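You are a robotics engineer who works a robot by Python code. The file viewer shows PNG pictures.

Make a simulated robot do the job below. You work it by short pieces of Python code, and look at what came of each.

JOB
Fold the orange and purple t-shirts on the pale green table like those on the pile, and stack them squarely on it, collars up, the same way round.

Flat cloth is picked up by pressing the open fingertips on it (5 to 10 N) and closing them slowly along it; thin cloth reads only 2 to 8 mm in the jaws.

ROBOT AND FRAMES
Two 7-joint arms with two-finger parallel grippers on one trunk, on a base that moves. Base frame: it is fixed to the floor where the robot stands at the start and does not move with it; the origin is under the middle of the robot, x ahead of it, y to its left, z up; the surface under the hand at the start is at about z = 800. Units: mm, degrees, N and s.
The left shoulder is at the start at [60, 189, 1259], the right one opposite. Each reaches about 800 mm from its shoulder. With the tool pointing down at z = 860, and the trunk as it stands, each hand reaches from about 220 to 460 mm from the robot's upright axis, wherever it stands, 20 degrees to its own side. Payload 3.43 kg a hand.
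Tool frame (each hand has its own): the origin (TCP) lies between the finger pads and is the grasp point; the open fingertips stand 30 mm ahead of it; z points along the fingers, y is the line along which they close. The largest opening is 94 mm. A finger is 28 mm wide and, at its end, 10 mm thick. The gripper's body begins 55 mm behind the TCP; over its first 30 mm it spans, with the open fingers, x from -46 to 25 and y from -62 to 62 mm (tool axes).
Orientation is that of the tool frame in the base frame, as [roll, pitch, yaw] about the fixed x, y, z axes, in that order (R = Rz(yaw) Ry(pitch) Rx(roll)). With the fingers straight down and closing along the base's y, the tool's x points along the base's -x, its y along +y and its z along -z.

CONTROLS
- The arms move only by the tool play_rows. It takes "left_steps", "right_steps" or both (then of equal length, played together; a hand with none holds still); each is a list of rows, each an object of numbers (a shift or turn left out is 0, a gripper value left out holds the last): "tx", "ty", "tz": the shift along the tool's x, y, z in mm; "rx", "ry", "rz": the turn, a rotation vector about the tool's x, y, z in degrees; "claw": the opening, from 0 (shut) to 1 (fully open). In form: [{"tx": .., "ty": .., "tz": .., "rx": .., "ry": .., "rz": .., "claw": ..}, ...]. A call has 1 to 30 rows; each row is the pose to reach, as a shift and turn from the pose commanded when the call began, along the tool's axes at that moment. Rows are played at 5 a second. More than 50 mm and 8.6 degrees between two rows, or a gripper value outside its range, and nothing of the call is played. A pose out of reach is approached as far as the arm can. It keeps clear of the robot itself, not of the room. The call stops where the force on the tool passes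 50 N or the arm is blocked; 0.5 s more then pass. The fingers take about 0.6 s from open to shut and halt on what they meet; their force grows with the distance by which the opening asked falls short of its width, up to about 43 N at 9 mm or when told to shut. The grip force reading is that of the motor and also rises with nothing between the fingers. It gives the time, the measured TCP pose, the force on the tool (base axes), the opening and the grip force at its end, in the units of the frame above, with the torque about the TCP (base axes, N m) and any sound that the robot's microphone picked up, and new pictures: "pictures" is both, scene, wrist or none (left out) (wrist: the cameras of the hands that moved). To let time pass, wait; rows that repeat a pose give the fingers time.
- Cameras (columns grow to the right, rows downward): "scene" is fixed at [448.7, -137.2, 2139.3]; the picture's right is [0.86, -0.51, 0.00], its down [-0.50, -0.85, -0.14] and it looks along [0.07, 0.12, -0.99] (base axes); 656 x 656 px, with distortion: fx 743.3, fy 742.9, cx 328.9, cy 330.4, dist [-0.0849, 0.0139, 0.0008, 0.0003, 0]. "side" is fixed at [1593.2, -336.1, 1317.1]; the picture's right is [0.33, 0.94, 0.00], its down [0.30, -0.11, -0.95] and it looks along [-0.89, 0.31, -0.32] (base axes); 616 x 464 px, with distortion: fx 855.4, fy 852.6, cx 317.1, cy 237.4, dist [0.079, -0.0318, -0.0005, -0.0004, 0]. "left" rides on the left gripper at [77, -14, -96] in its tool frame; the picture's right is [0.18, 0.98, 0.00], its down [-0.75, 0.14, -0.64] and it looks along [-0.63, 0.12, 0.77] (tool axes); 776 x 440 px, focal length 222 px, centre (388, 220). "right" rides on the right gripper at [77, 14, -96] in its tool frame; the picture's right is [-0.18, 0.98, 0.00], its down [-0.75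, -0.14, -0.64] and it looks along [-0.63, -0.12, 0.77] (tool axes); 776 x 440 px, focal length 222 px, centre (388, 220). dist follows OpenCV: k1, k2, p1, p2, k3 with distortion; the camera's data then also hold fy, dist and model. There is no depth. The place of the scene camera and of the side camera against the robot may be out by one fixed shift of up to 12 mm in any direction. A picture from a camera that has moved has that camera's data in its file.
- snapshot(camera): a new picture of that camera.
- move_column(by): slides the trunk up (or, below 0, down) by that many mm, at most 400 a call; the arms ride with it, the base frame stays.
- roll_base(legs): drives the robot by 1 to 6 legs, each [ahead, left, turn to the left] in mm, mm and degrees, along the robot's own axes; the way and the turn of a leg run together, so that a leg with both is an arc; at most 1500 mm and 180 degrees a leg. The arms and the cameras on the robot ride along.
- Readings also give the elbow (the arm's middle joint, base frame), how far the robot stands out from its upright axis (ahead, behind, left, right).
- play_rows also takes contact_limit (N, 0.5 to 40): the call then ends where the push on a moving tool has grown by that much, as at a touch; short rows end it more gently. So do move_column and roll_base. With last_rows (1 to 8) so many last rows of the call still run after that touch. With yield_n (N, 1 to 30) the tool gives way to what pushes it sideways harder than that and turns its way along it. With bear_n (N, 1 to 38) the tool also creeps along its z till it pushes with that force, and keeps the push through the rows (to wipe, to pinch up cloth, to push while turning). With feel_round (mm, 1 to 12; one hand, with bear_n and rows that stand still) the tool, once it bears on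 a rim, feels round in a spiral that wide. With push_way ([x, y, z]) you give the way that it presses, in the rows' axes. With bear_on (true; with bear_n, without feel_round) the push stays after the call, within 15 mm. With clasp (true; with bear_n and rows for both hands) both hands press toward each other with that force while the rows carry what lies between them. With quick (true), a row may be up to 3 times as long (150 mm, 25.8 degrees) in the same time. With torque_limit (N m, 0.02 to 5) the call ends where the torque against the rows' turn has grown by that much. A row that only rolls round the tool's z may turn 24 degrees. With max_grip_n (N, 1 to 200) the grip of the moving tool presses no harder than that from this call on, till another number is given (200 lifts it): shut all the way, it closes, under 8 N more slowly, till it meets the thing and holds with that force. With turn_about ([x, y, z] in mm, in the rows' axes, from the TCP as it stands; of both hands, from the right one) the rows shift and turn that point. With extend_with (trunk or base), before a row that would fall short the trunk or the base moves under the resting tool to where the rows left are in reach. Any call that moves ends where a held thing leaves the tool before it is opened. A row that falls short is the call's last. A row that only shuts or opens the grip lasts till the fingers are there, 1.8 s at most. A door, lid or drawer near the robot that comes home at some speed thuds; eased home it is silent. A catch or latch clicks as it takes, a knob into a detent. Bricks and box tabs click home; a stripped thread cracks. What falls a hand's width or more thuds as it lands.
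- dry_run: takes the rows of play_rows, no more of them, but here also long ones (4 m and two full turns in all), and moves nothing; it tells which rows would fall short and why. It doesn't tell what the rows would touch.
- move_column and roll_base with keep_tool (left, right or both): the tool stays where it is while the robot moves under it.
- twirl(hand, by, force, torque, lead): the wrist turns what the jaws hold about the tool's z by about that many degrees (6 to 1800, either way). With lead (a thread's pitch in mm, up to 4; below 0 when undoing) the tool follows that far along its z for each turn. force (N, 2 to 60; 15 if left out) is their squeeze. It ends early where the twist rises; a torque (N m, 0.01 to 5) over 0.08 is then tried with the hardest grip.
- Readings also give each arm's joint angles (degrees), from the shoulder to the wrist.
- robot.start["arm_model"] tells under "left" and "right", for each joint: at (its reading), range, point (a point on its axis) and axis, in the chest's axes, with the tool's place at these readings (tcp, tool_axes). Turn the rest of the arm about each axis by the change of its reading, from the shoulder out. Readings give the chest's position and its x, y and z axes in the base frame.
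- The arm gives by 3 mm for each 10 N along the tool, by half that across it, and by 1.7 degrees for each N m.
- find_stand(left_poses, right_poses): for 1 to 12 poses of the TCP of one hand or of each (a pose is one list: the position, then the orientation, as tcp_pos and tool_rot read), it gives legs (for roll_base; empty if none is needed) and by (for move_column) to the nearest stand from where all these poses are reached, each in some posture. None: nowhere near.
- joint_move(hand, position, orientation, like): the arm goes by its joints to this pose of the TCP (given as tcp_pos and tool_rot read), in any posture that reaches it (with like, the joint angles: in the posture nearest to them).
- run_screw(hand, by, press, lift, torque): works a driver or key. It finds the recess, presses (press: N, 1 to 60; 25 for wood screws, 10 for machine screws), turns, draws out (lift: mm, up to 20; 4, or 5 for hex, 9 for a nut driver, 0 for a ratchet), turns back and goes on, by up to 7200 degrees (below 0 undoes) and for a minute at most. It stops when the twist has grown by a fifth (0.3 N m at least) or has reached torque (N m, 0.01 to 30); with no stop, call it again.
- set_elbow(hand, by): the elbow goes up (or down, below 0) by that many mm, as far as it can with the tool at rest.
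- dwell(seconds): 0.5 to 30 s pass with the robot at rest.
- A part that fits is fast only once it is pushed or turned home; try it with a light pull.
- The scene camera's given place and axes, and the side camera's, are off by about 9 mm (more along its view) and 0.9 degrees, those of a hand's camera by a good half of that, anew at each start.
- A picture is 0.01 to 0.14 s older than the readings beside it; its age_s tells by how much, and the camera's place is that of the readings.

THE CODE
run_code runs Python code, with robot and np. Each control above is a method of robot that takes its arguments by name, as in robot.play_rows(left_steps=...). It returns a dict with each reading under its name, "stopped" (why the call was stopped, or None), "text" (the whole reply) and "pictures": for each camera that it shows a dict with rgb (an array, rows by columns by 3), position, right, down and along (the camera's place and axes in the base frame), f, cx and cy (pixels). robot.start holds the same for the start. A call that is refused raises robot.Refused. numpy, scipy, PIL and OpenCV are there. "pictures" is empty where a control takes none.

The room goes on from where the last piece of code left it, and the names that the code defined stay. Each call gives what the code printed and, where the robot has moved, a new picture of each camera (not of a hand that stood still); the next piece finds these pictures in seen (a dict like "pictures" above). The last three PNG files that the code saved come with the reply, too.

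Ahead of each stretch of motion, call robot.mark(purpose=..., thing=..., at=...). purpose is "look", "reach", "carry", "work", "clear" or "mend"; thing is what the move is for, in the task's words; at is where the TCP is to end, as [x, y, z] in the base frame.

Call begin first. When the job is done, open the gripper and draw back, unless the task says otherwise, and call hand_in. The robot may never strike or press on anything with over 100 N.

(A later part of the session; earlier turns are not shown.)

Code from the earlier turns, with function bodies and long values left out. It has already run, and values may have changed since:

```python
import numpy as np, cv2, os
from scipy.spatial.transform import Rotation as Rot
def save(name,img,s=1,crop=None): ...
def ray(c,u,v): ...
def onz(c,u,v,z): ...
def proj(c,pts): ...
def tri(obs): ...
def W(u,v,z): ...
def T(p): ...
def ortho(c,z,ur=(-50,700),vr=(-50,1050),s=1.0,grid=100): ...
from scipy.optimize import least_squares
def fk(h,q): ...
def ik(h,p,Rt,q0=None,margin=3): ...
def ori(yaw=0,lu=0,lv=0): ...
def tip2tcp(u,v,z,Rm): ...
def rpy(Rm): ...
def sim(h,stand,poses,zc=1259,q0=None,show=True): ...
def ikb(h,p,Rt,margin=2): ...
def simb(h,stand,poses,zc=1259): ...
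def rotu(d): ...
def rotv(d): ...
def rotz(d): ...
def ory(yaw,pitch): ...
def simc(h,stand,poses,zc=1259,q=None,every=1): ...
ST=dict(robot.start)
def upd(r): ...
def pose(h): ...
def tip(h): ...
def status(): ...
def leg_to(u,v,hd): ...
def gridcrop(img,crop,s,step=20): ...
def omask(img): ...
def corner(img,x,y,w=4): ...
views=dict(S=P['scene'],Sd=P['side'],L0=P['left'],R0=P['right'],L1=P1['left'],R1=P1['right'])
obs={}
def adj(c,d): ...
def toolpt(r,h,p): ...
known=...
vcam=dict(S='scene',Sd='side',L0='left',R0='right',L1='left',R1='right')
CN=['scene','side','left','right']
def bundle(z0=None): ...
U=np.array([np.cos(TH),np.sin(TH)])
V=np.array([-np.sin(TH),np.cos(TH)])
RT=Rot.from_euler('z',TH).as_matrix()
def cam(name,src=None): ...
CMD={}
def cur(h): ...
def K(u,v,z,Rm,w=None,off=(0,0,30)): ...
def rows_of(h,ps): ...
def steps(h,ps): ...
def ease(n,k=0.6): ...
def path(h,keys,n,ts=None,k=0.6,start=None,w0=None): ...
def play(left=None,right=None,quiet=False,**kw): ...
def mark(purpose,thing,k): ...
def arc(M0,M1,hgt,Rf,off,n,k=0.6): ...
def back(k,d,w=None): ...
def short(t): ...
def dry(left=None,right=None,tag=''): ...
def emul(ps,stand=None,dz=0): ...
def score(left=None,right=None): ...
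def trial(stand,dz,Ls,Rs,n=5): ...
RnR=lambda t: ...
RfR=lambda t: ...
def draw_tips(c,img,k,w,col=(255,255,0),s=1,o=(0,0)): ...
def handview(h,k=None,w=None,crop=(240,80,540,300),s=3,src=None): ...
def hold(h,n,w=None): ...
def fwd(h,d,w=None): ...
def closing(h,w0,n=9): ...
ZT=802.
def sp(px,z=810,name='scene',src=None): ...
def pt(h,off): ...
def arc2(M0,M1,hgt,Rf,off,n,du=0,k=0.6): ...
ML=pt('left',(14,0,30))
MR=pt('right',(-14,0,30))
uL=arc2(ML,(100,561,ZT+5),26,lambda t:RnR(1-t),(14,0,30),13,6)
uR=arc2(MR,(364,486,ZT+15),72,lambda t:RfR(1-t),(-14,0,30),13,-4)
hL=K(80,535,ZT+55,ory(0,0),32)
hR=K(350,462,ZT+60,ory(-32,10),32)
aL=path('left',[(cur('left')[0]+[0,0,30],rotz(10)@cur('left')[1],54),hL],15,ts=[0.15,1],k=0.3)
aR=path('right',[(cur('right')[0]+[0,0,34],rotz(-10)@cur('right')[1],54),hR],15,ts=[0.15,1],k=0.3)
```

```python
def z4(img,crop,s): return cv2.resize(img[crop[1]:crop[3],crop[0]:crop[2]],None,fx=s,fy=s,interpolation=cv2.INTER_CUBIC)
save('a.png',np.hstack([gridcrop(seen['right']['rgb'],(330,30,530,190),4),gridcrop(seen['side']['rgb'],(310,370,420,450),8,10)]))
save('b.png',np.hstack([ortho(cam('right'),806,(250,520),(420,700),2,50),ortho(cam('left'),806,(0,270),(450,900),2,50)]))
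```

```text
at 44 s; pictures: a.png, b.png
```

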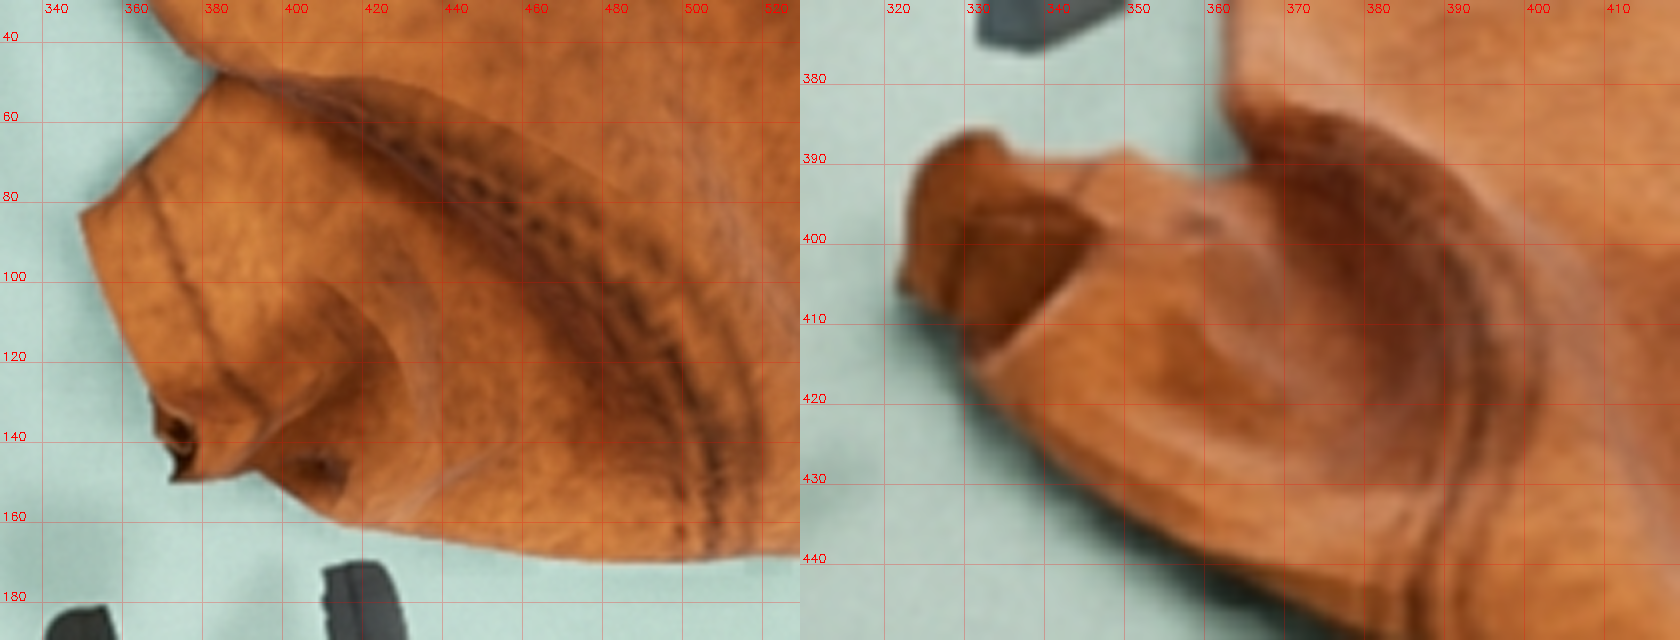

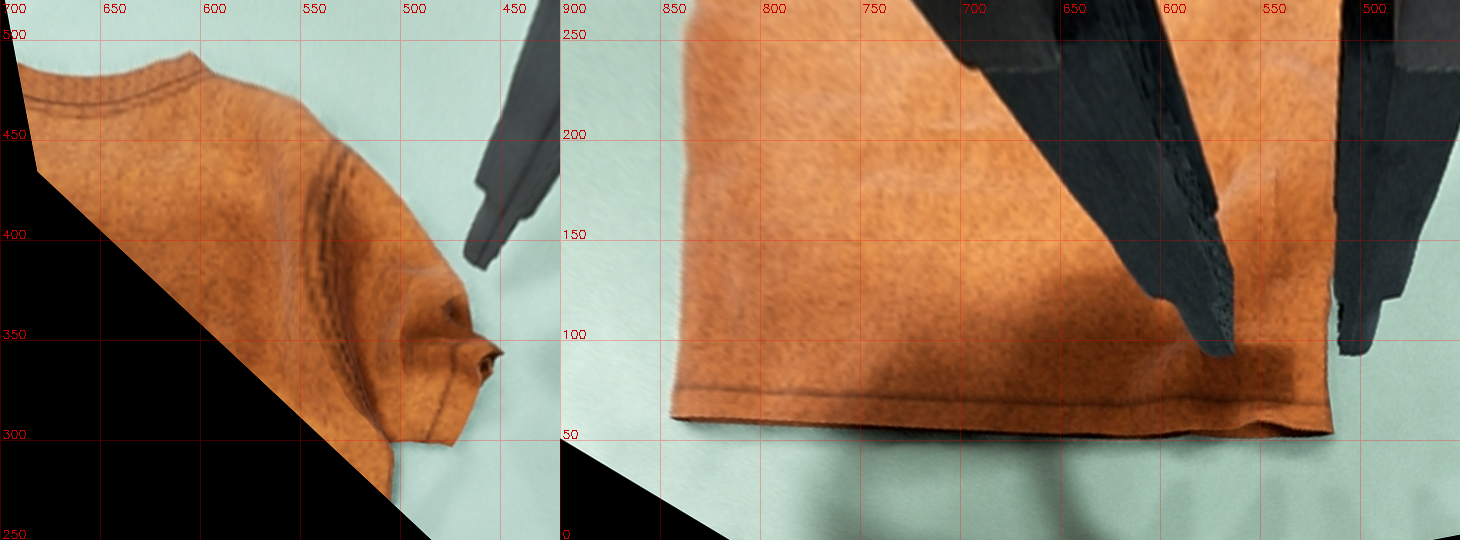

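```python
ims=[]
for h in('left','right'):
    crop=(325,150,455,230); s=6
    im=gridcrop(seen[h]['rgb'],crop,s,10); im=np.clip(im.astype(float)**0.8*3.2,0,255).astype('u1')
    draw_tips(cam(h),im,pose(h),ST[h+'_width'],(0,255,255),s,crop[:2]); draw_tips(adj(seen[h],np.zeros(6)),im,pose(h),ST[h+'_width'],(255,255,0),s,crop[:2]); ims.append(im)
save('a.png',np.hstack(ims))
```

```text
at 44 s; pictures: a.png
```

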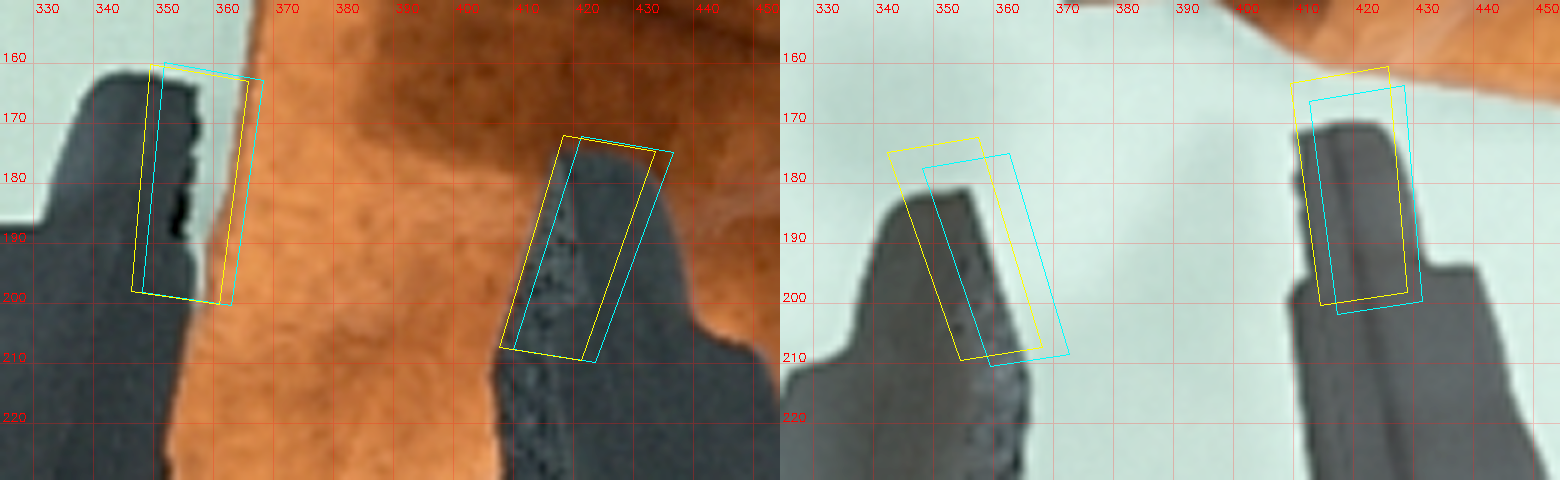

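```python
views['L2']=seen['left']; views['R2']=seen['right']; vcam['L2']='left'; vcam['R2']='right'
known=known[:8]+[('L2',toolpt(ST,'left',(12.5,-18.4,29.5)),(357.5,163.5),0.8),('L2',toolpt(ST,'left',(12.5,18.4,29.5)),(416,173.5),0.8),
 ('R2',toolpt(ST,'right',(12.5,-17.2,29.5)),(356,180.5),0.8),('R2',toolpt(ST,'right',(12.5,17.2,29.5)),(410,171.5),0.8)]
import inspect
def bundle(z0=None):
    names=list(obs); vn=['L0','R0','L1','R1']
    X0=np.array([onz(views['S'],*obs[n]['S'],806)[:2] for n in names])
    def unpack(x): return {c:x[6*i:6*i+6] for i,c in enumerate(CN)},x[24],x[25:25+2*len(names)].reshape(-1,2),x[25+2*len(names):].reshape(-1,3)
    def f(x):
        D,z,X,dv=unpack(x); cs={k:adj(v,D[vcam[k]]) for k,v in views.items()}
        for k,d in zip(vn,dv): cs[k]['position']=cs[k]['position']+d
        res=[]
        for n,p in zip(names,X):
            for k,px in obs[n].items(): res+=list((proj(cs[k],[*p,z-(4 if n[0]=='t' else 0)])[0]-px)/0.9)
        for k,p,px,s in known: res+=list((proj(cs[k],p)[0]-px)/s)
        for c in CN:
            k=1 if c in('scene','side') else .55
            res+=list(D[c][:3]/(7*k))+list(D[c][3:]/(.6*k))
        res+=list(dv.ravel()/2.5)
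        if z0: res.append((z-z0)/1)
        return np.array(res)
    r=least_squares(f,np.r_[np.zeros(24),806,X0.ravel(),np.zeros(3*len(vn))],loss='soft_l1')
    D,z,X,dv=unpack(r.x); print('z',round(z,1),'rms',np.sqrt(np.mean(r.fun**2)).round(2))
    for c in CN: print(c,np.round(D[c],2).tolist())
    print(dv.tolist().__class__, dv.ravel())
    PT={n:T([*p,z]) for n,p in zip(names,X)}
    print({n:PT[n][:2].round().tolist() for n in names})
    return D,PT
CAL,PT=bundle(806)
print([(proj(adj(views[k],CAL[vcam[k]]),p)[0]-px).round(1).tolist() for k,p,px,s in known])
for h,n,px in(('left','hemR',(368,117)),('left','edge',(366,150)),('left','hemL',(715,195)),('right','cuffN',(349.5,83)),('right','cuffM',(367,127)),('right','pit',(384,48)),('right','neck',(617,151))): print(n,sp(px,805,h))
```

```text
z 806.5 rms 0.67
scene [-1.97, 0.03, -3.58, -0.55, 0.41, 0.85]
side [0.43, -3.54, -1.31, 0.41, -0.52, -0.39]
left [2.72, 0.88, 1.5, -0.1, -0.13, 0.13]
right [2.63, -2.37, -3.25, -0.17, 0.79, 0.12]
<class 'list'> [-0.4 -1.2 -0.  -0.5 -1.9  1.6 -0.4 -1.4 -2.5 -1.4  0.4  1.1]
{'hemR': [61.0, 531.0], 'hemL': [61.0, 862.0], 'pitR': [321.0, 529.0], 'pitL': [320.0, 865.0], 'slR1': [306.0, 493.0], 'slR2': [396.0, 437.0], 'slL1': [306.0, 901.0], 'slL2': [395.0, 957.0], 'nL': [508.0, 750.0], 'nR': [508.0, 644.0], 'tNR': [-0.0, 0.0], 'tNL': [-0.0, 1015.0]}
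[[0.7, -0.1], [-1.0, -0.0], [-1.6, -1.2], [-2.5, -5.1], [0.2, 2.0], [-2.6, 0.3], [-0.6, -3.4], [-1.1, -4.6], [-0.1, -0.1], [0.3, 0.2], [0.9, -0.1], [-0.5, 0.0]]
hemR [ 54.  518.8]
edge [ 79.7 520.6]
hemL [ 60.5 849.9]
cuffN [299.  477.4]
cuffM [328.2 463.3]
pit [301.2 507.7]
neck [494.7 606.7]
at 44 s; pictures: none, as the robot has not moved
```

```python
ZC={'left':799.5,'right':804.}
def ore(yaw,roll,pitch=0):
    """closing axis turned by yaw from +v; fingers swung by roll toward that axis' + side and by pitch toward the hand's ahead"""
    return rotz(yaw)@ori(0,0,roll)@Rot.from_rotvec(np.radians([0,-pitch,0])).as_matrix()
print(RT.T@ore(0,0,20)[:,2]*100, RT.T@ore(0,20,0)[:,2]*100)
def scoop(h,E,n,Rm,bite=24,gap=4,z=None):
    E=np.array(E,float); n=np.array(n,float)/np.linalg.norm(n); c=E+n*(bite-gap)/2
    return K(c[0],c[1],z or ZC[h],Rm,bite+gap), np.r_[n[0]*U+n[1]*V,0]*(bite+gap-3)/2
def arct(M0,M1,hgt,Rf,n,k=0.6): return arc2(M0,M1,hgt,Rf,(0,0,30),n,0,k)
RnR=lambda t: ore(0,2-42*t)
RfR=lambda t: ore(-26+50*t,2-30*t)
gL,dL=scoop('left',(71,520),(0,1),RnR(0)); gR,dR=scoop('right',(316,469),(.435,.9),RfR(0))
fL=arct((71,543,802),(73,651,816),32,RnR,14); fR=arct((326,490,806),(320,690,822),62,RfR,14)
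dry([back(gL,20),gL]+fL,[back(gR,20),gR]+fR)
```

```text
[ 34.2   0.  -94. ] [ -0.   34.2 -94. ]
 {'l': (39.2, 3.9), 'r': (47.2, 11.9)} left hand would fall short: row 1, 2 (row 1: the arm would meet the other arm; short by 26.0 mm and 1.0 degrees)
right hand would fall short: row 1, 2, 3, 4, 5 (row 1: joint 5 at its end; short by 20.0 mm and 5.0 degrees; the last pose is in reach with the trunk moved by -350.0 mm)
at 44 s; pictures: scene, side
```

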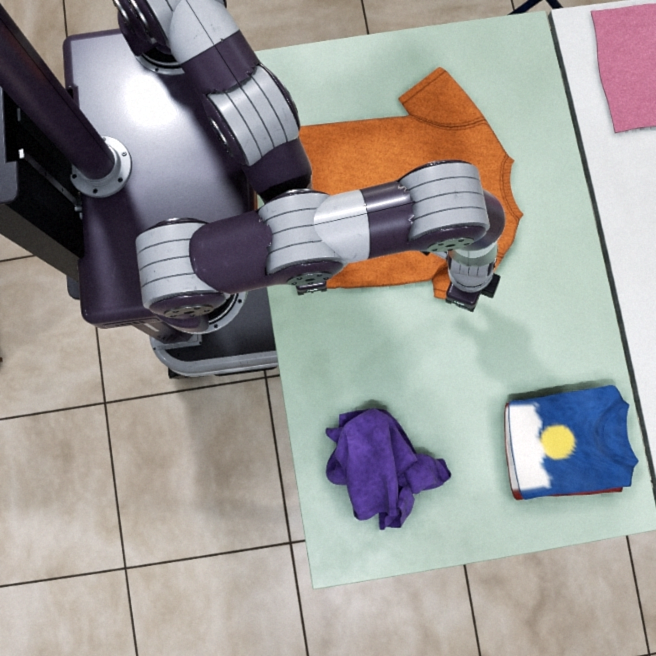

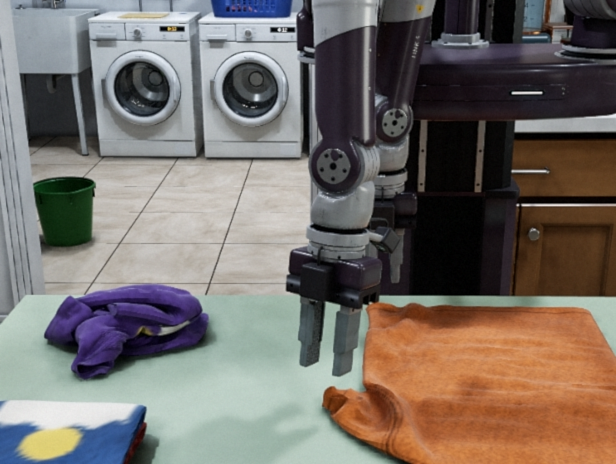

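```python
for lu,lv in [(10,8),(10,14),(5,15),(15,12)]:
    mid=K(330,475,845,rotu(lv)@rotv(-lu)@ore(-29,0),28)
    aR=path('right',[mid,back(gR,12)],9,ts=[.45,1],k=0.2); aL=path('left',[back(gL,12)],9)
    print(lu,lv,score(aL+[gL]+fL,aR+[gR]+fR))
c=np.array(ST['chest position']); Rc=np.array(ST['chest axes'])
print(Rc, fk('right',ST['right_joint angles'])[0], Rc.T@(pose('right')[0]-c), Rc@(pose('right')[0]-c))
```

```text
10 8 l 5x r8 the arm would meet the robot's body 5.0mm | r 1x r17 the arm would meet the other arm 22.0mm
10 14 l 3x r14 the arm would meet the robot's body 14.0mm | r 1x r17 the arm would meet the other arm 22.0mm
5 15 l 8x r7 the arm would meet the robot's body 4.0mm | r 12x r2 joint 5 at its end 5.0mm
15 12 l 6x r9 the arm would meet the robot's body 6.0mm | r 1x r17 the arm would meet the other arm 22.0mm
[[ 0.9 -0.4 -0. ]
 [ 0.4  0.9  0. ]
 [ 0.  -0.   1. ]] [ 480.1 -195.3 -367.8] [ 211.7 -472.6 -370.7] [ 481.2 -195.  -368.9]
at 44 s; pictures: scene, side
```

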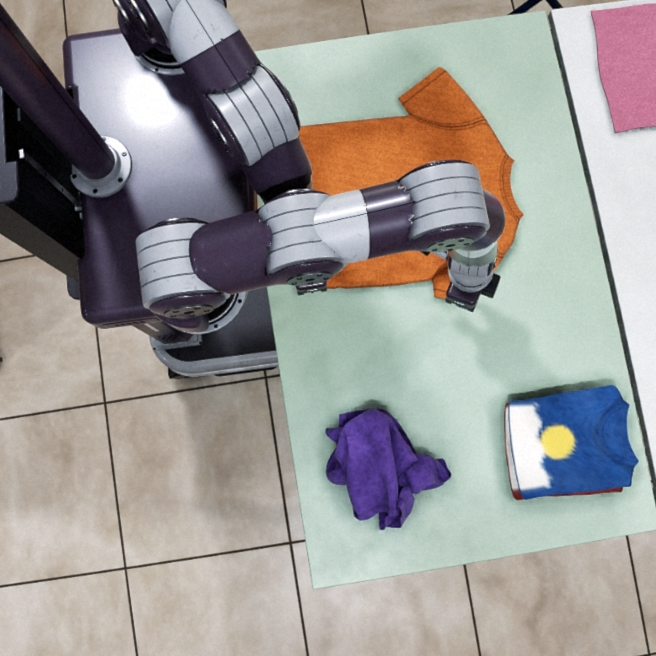

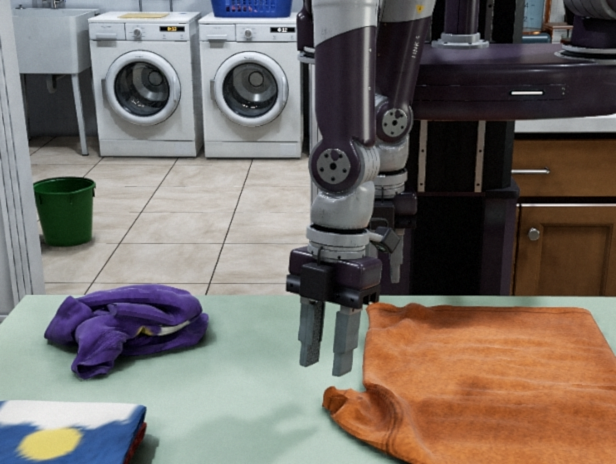

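```python
for stand,dz in [((-175,674,-1.6),0),((-175,674,-1.6),-50),((-190,674,-1.6),0)]:
  for lu,lv,c1 in [(10,8,0),(10,8,4),(12,12,6)]:
    RnR=lambda t: rotv(-c1*np.sin(np.pi*t))@ore(0,2-42*t)
    fL=arct((71,543,802),(73,651,816),32,RnR,14)
    mid=K(330,475,845,rotu(lv)@rotv(-lu)@ore(-29,0),28)
    E=lambda ps: emul(ps,stand,dz)
    aR=path('right',E([mid,back(gR,12)]),9,ts=[.45,1],k=0.2); aL=path('left',E([back(gL,12)]),9)
    print(stand,dz,lu,lv,c1,score(aL+E([gL]+fL),aR+E([gR]+fR)))
```

```text
(-175, 674, -1.6) 0 10 8 0 r 14x r2 the arm can't take that pose from this posture 7.0mm
(-175, 674, -1.6) 0 10 8 4 l 1x r16 joint 3 at its end 6.0mm | r 14x r2 the arm can't take that pose from this posture 7.0mm
(-175, 674, -1.6) 0 12 12 6 r 15x r2 the arm can't take that pose from this posture 8.0mm
(-175, 674, -1.6) -50 10 8 0 r 14x r2 the arm can't take that pose from this posture 9.0mm
(-175, 674, -1.6) -50 10 8 4 r 14x r2 the arm can't take that pose from this posture 9.0mm
(-175, 674, -1.6) -50 12 12 6 r 15x r2 joint 5 at its end 11.0mm
(-190, 674, -1.6) 0 10 8 0 r 14x r2 the arm can't take that pose from this posture 9.0mm
(-190, 674, -1.6) 0 10 8 4 l 1x r16 joint 3 at its end 5.0mm | r 14x r2 the arm can't take that pose from this posture 9.0mm
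(-190, 674, -1.6) 0 12 12 6 r 15x r2 joint 5 at its end 11.0mm
at 44 s; pictures: scene, side
```

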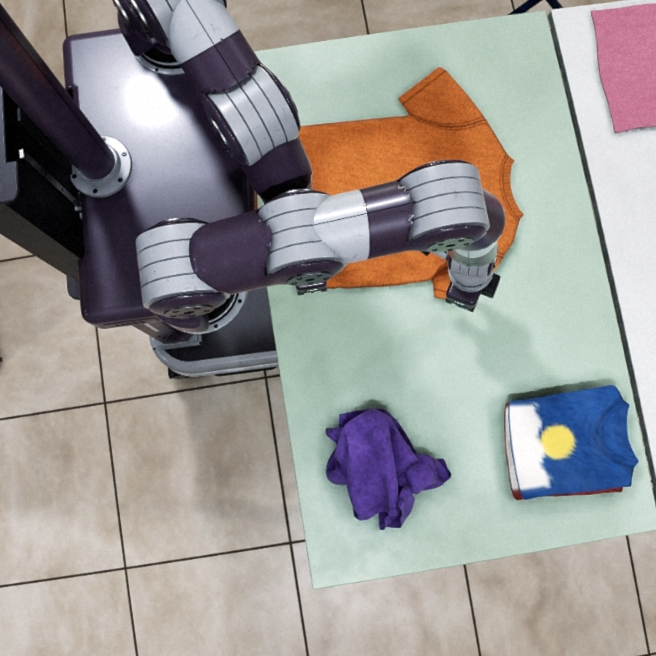

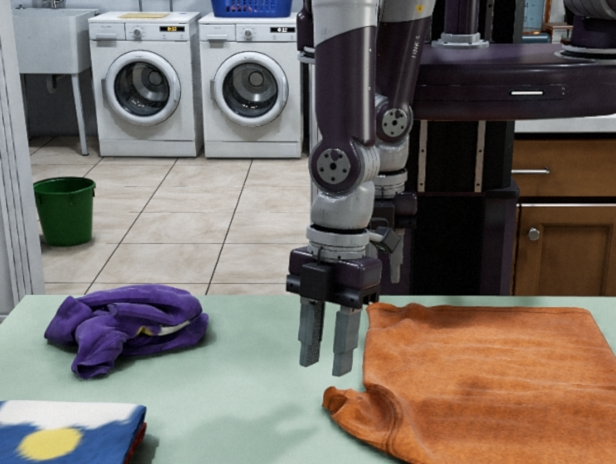

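```python
def chestframe(): return np.array(ST['chest position']),np.array(ST['chest axes']).T
def jm_plan(h,k,like):
    c,Rc=chestframe(); q1,e,a=ik(h,Rc.T@(k[0]-c),Rc.T@k[1],like); q0=np.array(ST[h+'_joint angles'])
    tips=[]
    for s in np.linspace(0,1,9):
        p,Rm,_=fk(h,q0+(q1-q0)*s); tips.append(T(Rc@(p+30*Rm[:,2])+c))
    print(q1.round(),round(e,1),round(a,1),np.round(tips).tolist()); return q1
def jm(h,k,like):
    r=upd(robot.joint_move(hand=h,position=k[0].tolist(),orientation=rpy(k[1]).tolist(),like=[float(x) for x in like])); CMD.pop(h,None); return r
def roll(u,v,hd,**kw):
    r=upd(robot.roll_base(legs=[leg_to(u,v,hd)],**kw)); CMD.clear(); return r
mark('reach','orange t-shirt',back(gR,28))
roll(-175,674,-1.0); status()
q1=jm_plan('right',back(gR,28),[0,62,25,75,0,20,25])
```

```text
t 45.1 stopped None base [-179.  672.] -1.2 chest z 1261.4
  left tip [ 33.6 538.  857.1] dir [ 0.  0. -1.] w 33.1 gf 0.0 F [0.0, 0.4, -0.5] q [-64.  40.  50.  77.  -1.  13.  67.]
  right tip [304.7 467.5 862.1] dir [ 0.1 -0.1 -1. ] w 33.0 gf 0.1 F [-0.1, -0.4, -0.1] q [ -2.  71.  -7. 106. 110.  -6. -79.]
[ 1. 64. 23. 70.  5. 22. 20.] 0.0 0.0 [[304.0, 468.0, 864.0], [324.0, 478.0, 861.0], [338.0, 490.0, 859.0], [345.0, 500.0, 856.0], [346.0, 507.0, 852.0], [342.0, 510.0, 847.0], [335.0, 506.0, 842.0], [327.0, 495.0, 836.0], [320.0, 477.0, 832.0]]
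at 45 s; pictures: scene, right, left, side
```

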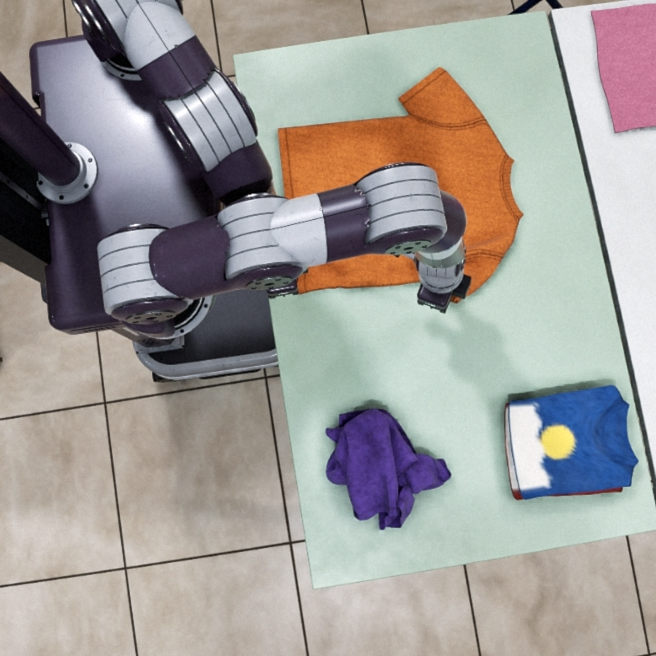

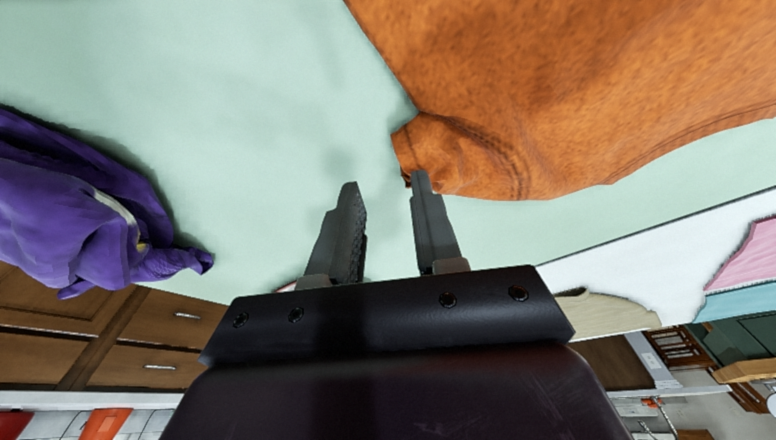

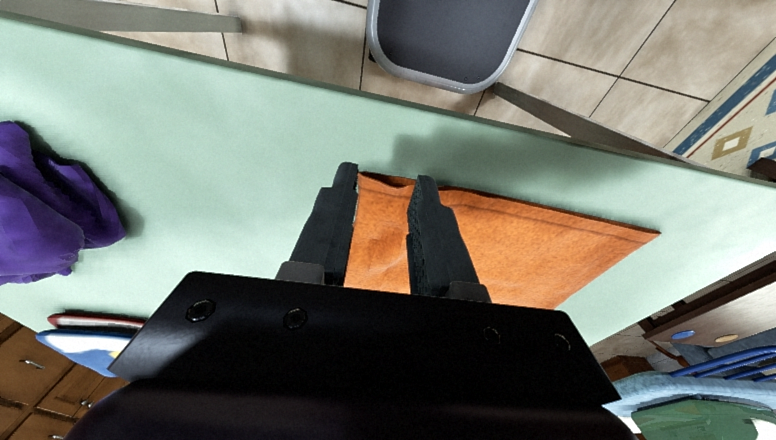

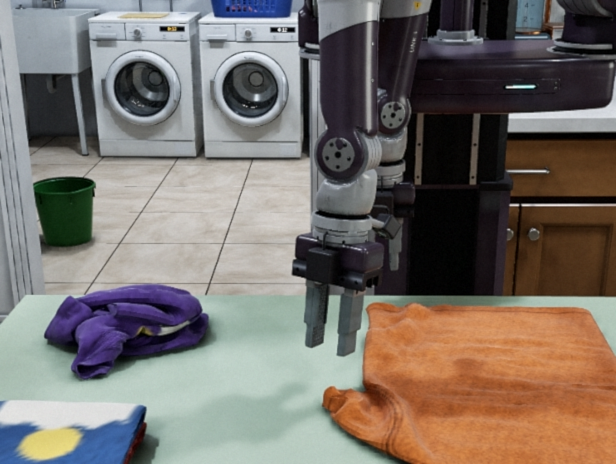

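```python
jm('right',back(gR,32),q1)
RnR=lambda t: ore(0,2-42*t)
fL=arct((71,543,802),(73,651,816),32,RnR,14)
aL=path('left',[back(gL,22),back(gL,2)],6); aR=path('right',[back(gR,2)],6,w0=33)
if dry(aL+fL,aR+fR).startswith('every'):
    play(aL,aR,quiet=True)
    play(hold('left',4),hold('right',4),bear_n=6)
    save('a.png',np.hstack([handview('left',crop=(300,110,480,250),s=4),handview('right',crop=(300,110,480,250),s=4)]))
```

```text
{'l': (17.6, 3.9), 'r': (30.4, 5.4)} every row is in reach
["left joints allow a turn about the tool's z of: [60.0, -100.0]", "right joints allow a turn about the tool's z of: [150.0, -190.0]"]
["left joints allow a turn about the tool's z of: [0.0, -100.0]", "right joints allow a turn about the tool's z of: [150.0, -190.0]"]
t 50.1 stopped None base [-179.  672.] -1.2 chest z 1259.9
  left tip [ 71.  529.8 799.5] dir [-0.  0. -1.] w 27.1 gf 0.1 F [0.3, -0.3, 4.5] q [-60.  54.  49.  60.  -3.  19.  65.]
  right tip [320.4 478.2 804.9] dir [ 0.  0. -1.] w 27.0 gf 0.0 F [-0.7, 0.6, 5.6] q [  1.  85. -12.  89.   6.  16.  19.]
at 50 s; pictures: scene, right, left, side, a.png
```

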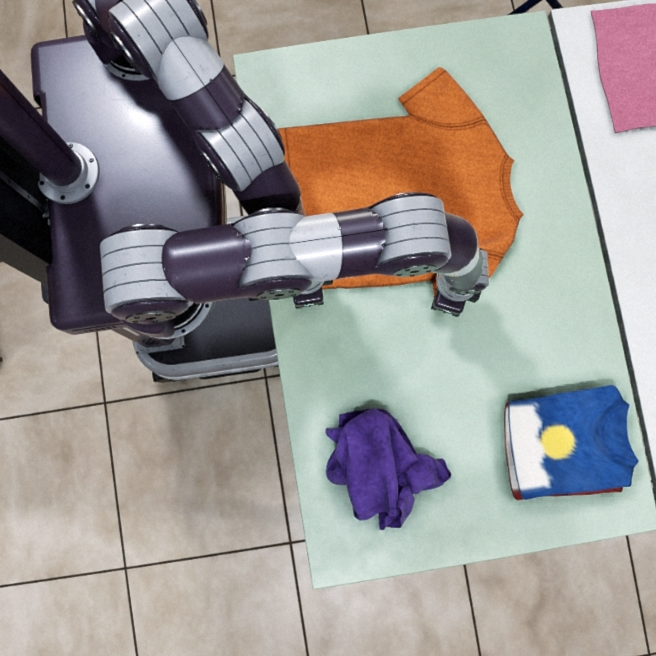

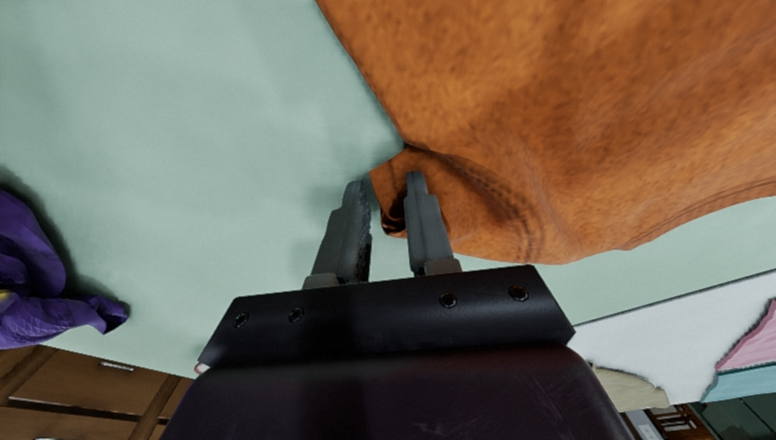

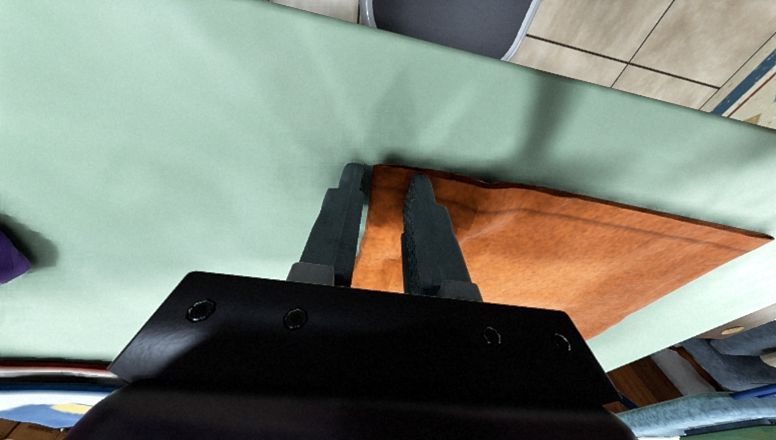

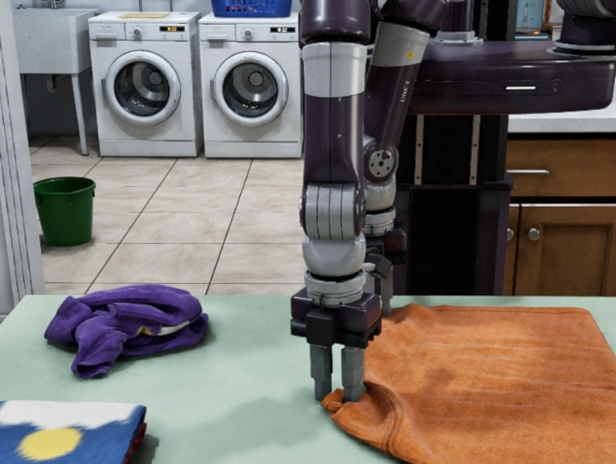

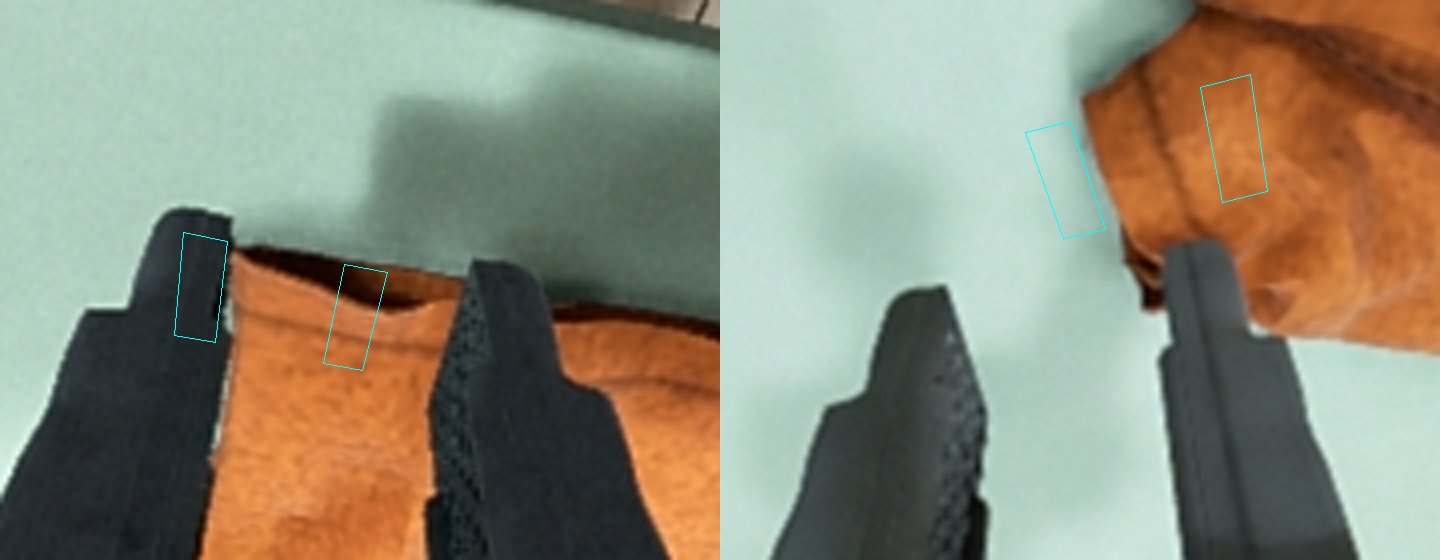

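```python
def closing(h,d,n=5):
    p,Rm=cur(h); w0=ST[h+'_width']
    return [(p+d*s,Rm,w0*(1-s)) for s in np.linspace(0,1,n+1)[1:]]
mark('work','orange t-shirt',pose('right'))
r=play(closing('left',dL),closing('right',dR),bear_n=5.5)
def shot(*names):
    out={}
    for n in names: out.update(robot.snapshot(camera=n)['pictures'])
    return out
```

```text
["left joints allow a turn about the tool's z of: [70.0, -110.0]", "right joints allow a turn about the tool's z of: [150.0, -190.0]"]
t 51.6 stopped None base [-179.  672.] -1.2 chest z 1259.8
  left tip [ 70.6 541.2 800.1] dir [-0.  0. -1.] w 2.2 gf 43.2 F [-1.1, -1.1, 4.4] q [-60.  52.  50.  62.  -3.  16.  63.]
  right tip [326.2 489.5 805.1] dir [ 0.  0. -1.] w 3.4 gf 43.6 F [-1.4, -0.9, 5.0] q [ -1.  85. -12.  88.   5.  18.  21.]
at 52 s; pictures: scene, right, left, side
```

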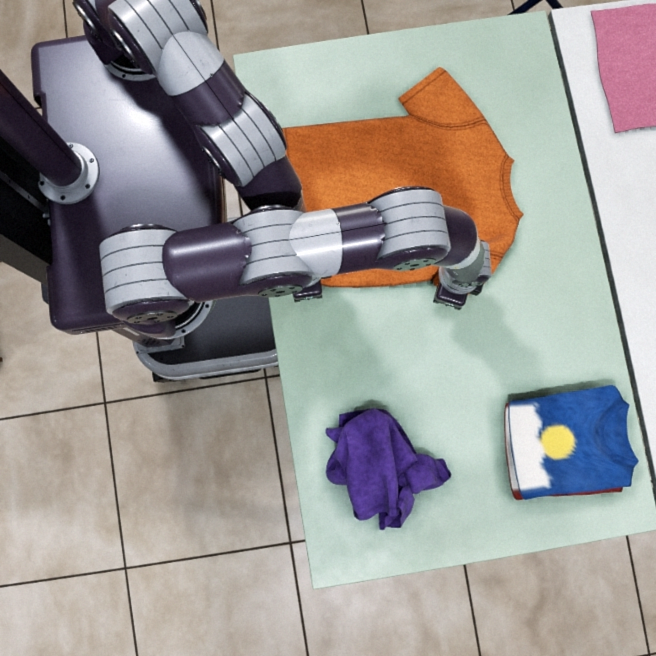

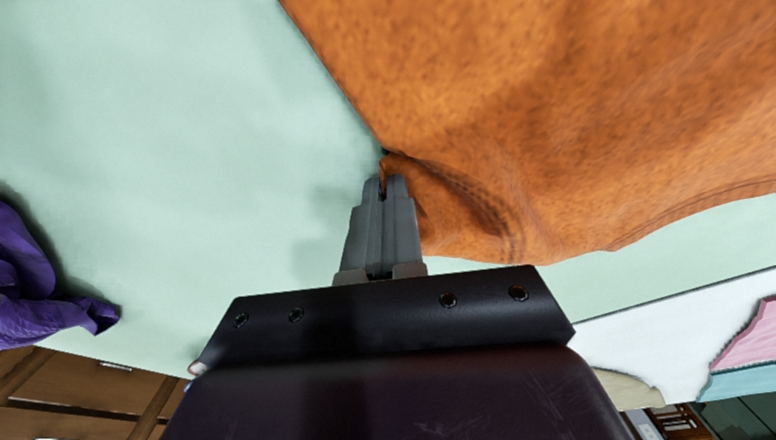

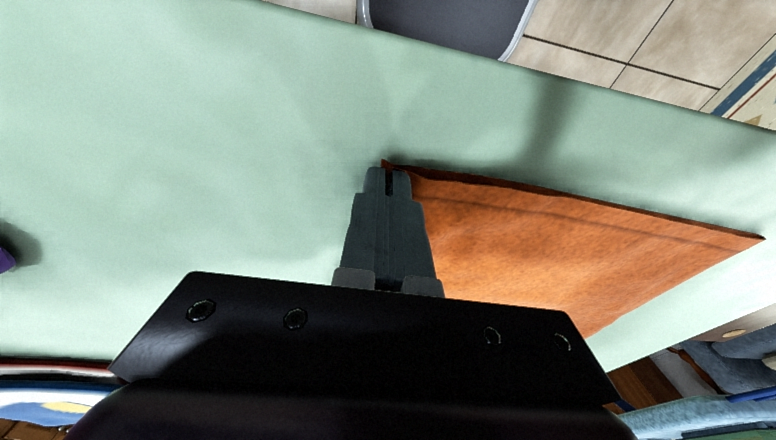

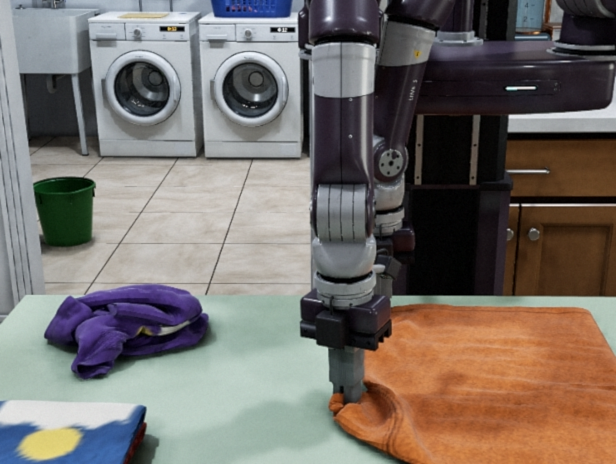

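```python
fL=arct((71,541,802),(72,646,817),30,RnR,14); fR=arct((326,490,807),(322,682,824),60,RfR,14)
if dry(fL,fR).startswith('every'):
    mark('work','orange t-shirt',fR[-1])
    r=play(fL,fR,pictures='both'); pc=r['pictures']
    save('a.png',np.hstack([ortho(cam('scene',pc),810,(0,550),(500,900),1.4,50),ortho(cam('right',pc),810,(0,550),(500,900),1.4,50)]))
```

```text
{'l': (17.2, 3.9), 'r': (29.3, 5.4)} every row is in reach
["left joints allow a turn about the tool's z of: [70.0, -50.0]", "right joints allow a turn about the tool's z of: [130.0, -210.0]"]
t 55.4 stopped None base [-179.  672.] -1.2 chest z 1255.9
  left tip [ 73.  647.7 815.2] dir [-0.  -0.6 -0.8] w 2.2 gf 42.8 F [0.5, 0.4, 0.4] q [ -18.   35.   89.   65.  118.   43. -103.]
  right tip [321.  682.4 820.6] dir [ 0.2 -0.4 -0.9] w 3.4 gf 42.6 F [-0.2, -0.3, -0.6] q [-38.  93. -12.  66. -39.  47.  44.]
at 56 s; pictures: scene, right, left, side, a.png
```

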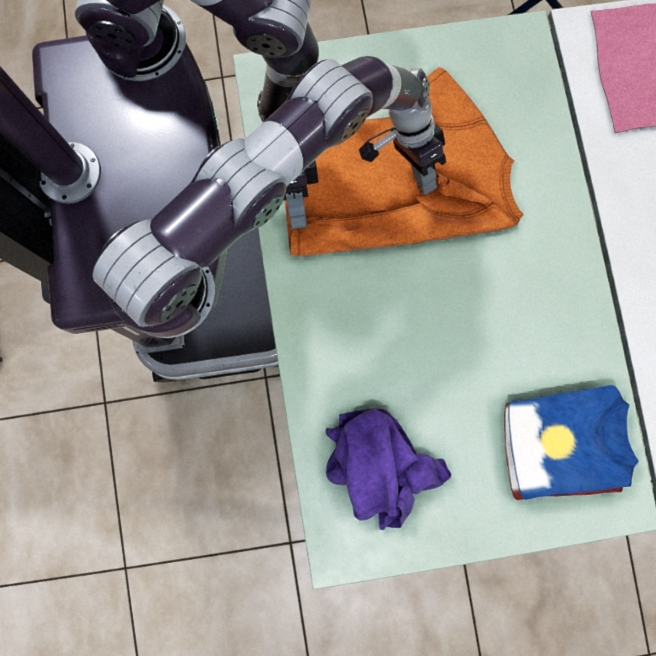

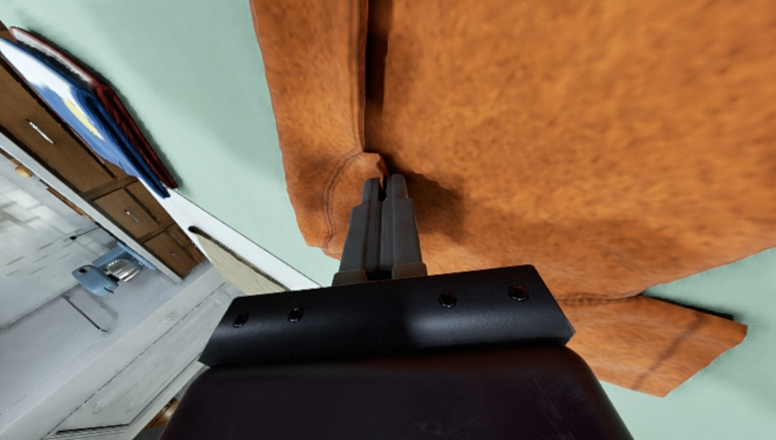

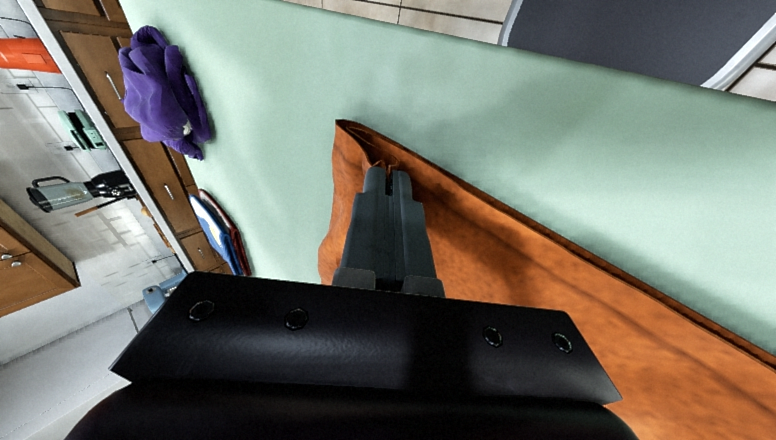

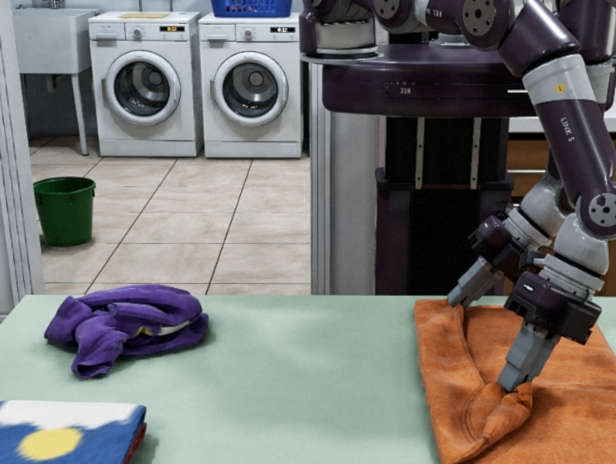

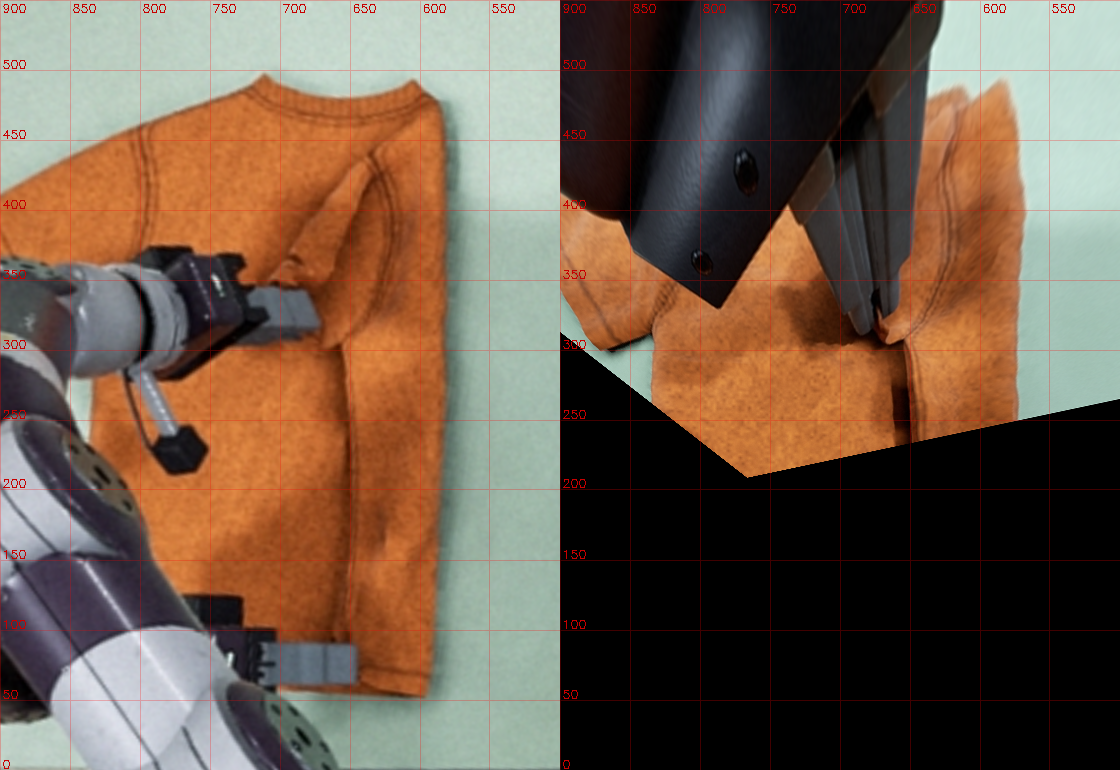

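```python
def release(h,sg,w=22,dv=(0,0,0),n=3):
    """open with the lower finger (tool y side sg) staying put"""
    p,Rm=cur(h); w0=ST[h+'_width']; d=np.r_[dv[0]*U+dv[1]*V,dv[2]]
    return [(p-sg*Rm[:,1]*(w-w0)/2*s+d*s,Rm,w0+(w-w0)*s+ (2 if s<1 else 0)) for s in np.linspace(0,1,n+1)[1:]]
rL=release('left',1,dv=(0,4,0),n=2); rR=release('right',1,dv=(0,4,0),n=2)
RnL=lambda t: ore(0,-2+42*t)
RfL=lambda t: ore(30-58*t,-2+30*t)
gL,dL=scoop('left',(347,896),(.5,-.87),RfL(0)); gR,dR=scoop('right',(78,849),(0,-1),RnL(0))
aL=rL+path('left',[K(76,695,832,ore(0,-40),28),K(190,800,880,ore(8,-30)),K(320,880,870,ore(24,-10)),back(gL,35)],22,ts=[.18,.52,.82,1],start=rL[-1],w0=22,k=0.4)
aR=rR+path('right',[K(315,722,842,ore(24,-27),28),K(200,680,890,ore(10,-5)),K(100,760,870,ore(0,0)),back(gR,35)],22,ts=[.18,.52,.78,1],start=rR[-1],w0=22,k=0.4)
fL=arct((359,875,802),(362,662,826),72,RfL,14); fR=arct((78,826,806),(78,720,820),30,RnL,14)
t1=dry(aL,aR); print(score(aL[1::2]+[gL]+fL,aR[1::2]+[gR]+fR))
if t1.startswith('every'):
    mark('reach','orange t-shirt',aL[-1])
    r=play(aL,aR)
```

```text
{'l': (30.7, 4.6), 'r': (30.5, 4.2)} left hand would fall short: row 22 (row 22: the arm would meet the other arm; short by 11.0 mm and 2.0 degrees)
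l 1x r11 the arm would meet the other arm 11.0mm
at 56 s; pictures: scene, side
```

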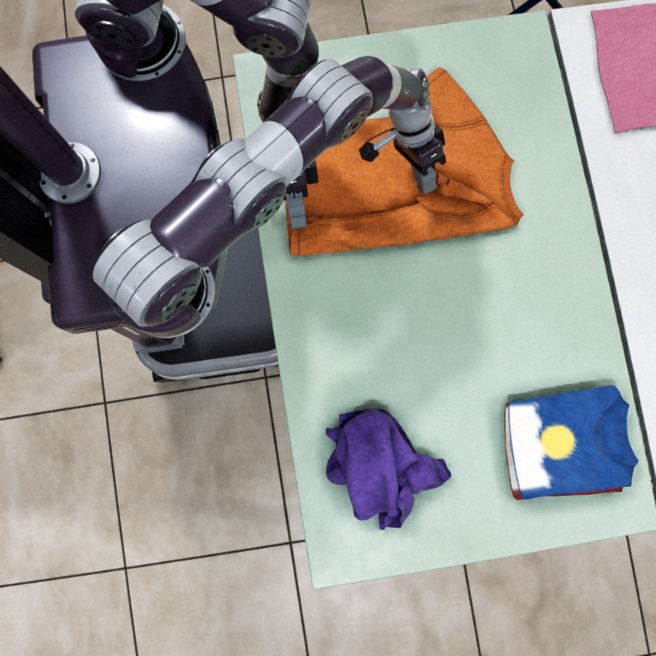

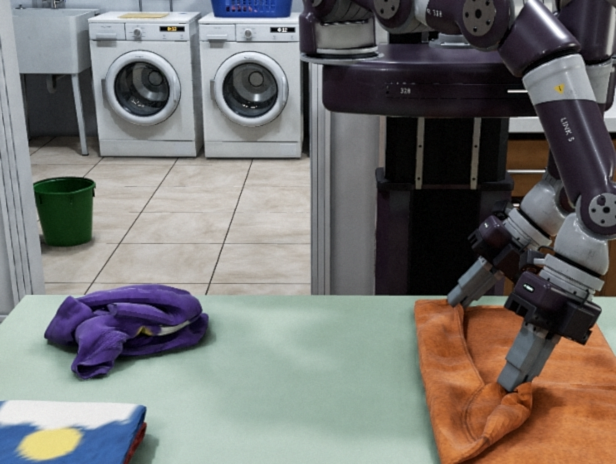

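```python
for zr,zl,tl in [(845,880,[.18,.5,.78,1]),(840,895,[.18,.48,.75,1]),(838,870,[.16,.45,.7,1])]:
    aL=rL+path('left',[K(76,695,832,ore(0,-40),28),K(190,800,885,ore(8,-30)),K(325,885,zl,ore(24,-10)),back(gL,40)],22,ts=tl,start=rL[-1],w0=22,k=0.4)
    aR=rR+path('right',[K(315,722,842,ore(24,-27),28),K(200,680,870,ore(10,-5)),K(92,750,zr,ore(0,0)),back(gR,28)],22,ts=[.18,.52,.78,1],start=rR[-1],w0=22,k=0.4)
    if dry(aL,aR).startswith('every'):
        mark('reach','orange t-shirt',aL[-1])
        r=play(aL,aR); break
```

```text
{'l': (36.2, 5.0), 'r': (31.7, 4.2)} every row is in reach
left off by 15.7
right off by 32.4
["left joints allow a turn about the tool's z of: [180.0, -160.0]", "right joints allow a turn about the tool's z of: [110.0, -230.0]", 'stops so far: 1', 'stopped in row 24 (left hand): the arm was blocked (arm near the other arm); the commanded pose is now the measured one']
t 61.3 stopped stopped in row 24 (left hand): the arm was blocked (arm near the other arm); the commanded pose is now the measured one base [-179.  672.] -1.2 chest z 1259.3
  left tip [349.7 888.6 855.1] dir [ 0.  -0.1 -1. ] w 28.3 gf 0.1 F [0.0, 0.2, -0.3] q [ 6. 66. 12. 76. 11. 24. 12.]
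  right tip [ 78.  807.9 834.1] dir [-0. -0. -1.] w 28.3 gf 0.0 F [-0.2, -0.3, 0.2] q [-60.  72.  -4. 103.  -3.  10.  62.]
at 61 s; pictures: scene, right, left, side
```

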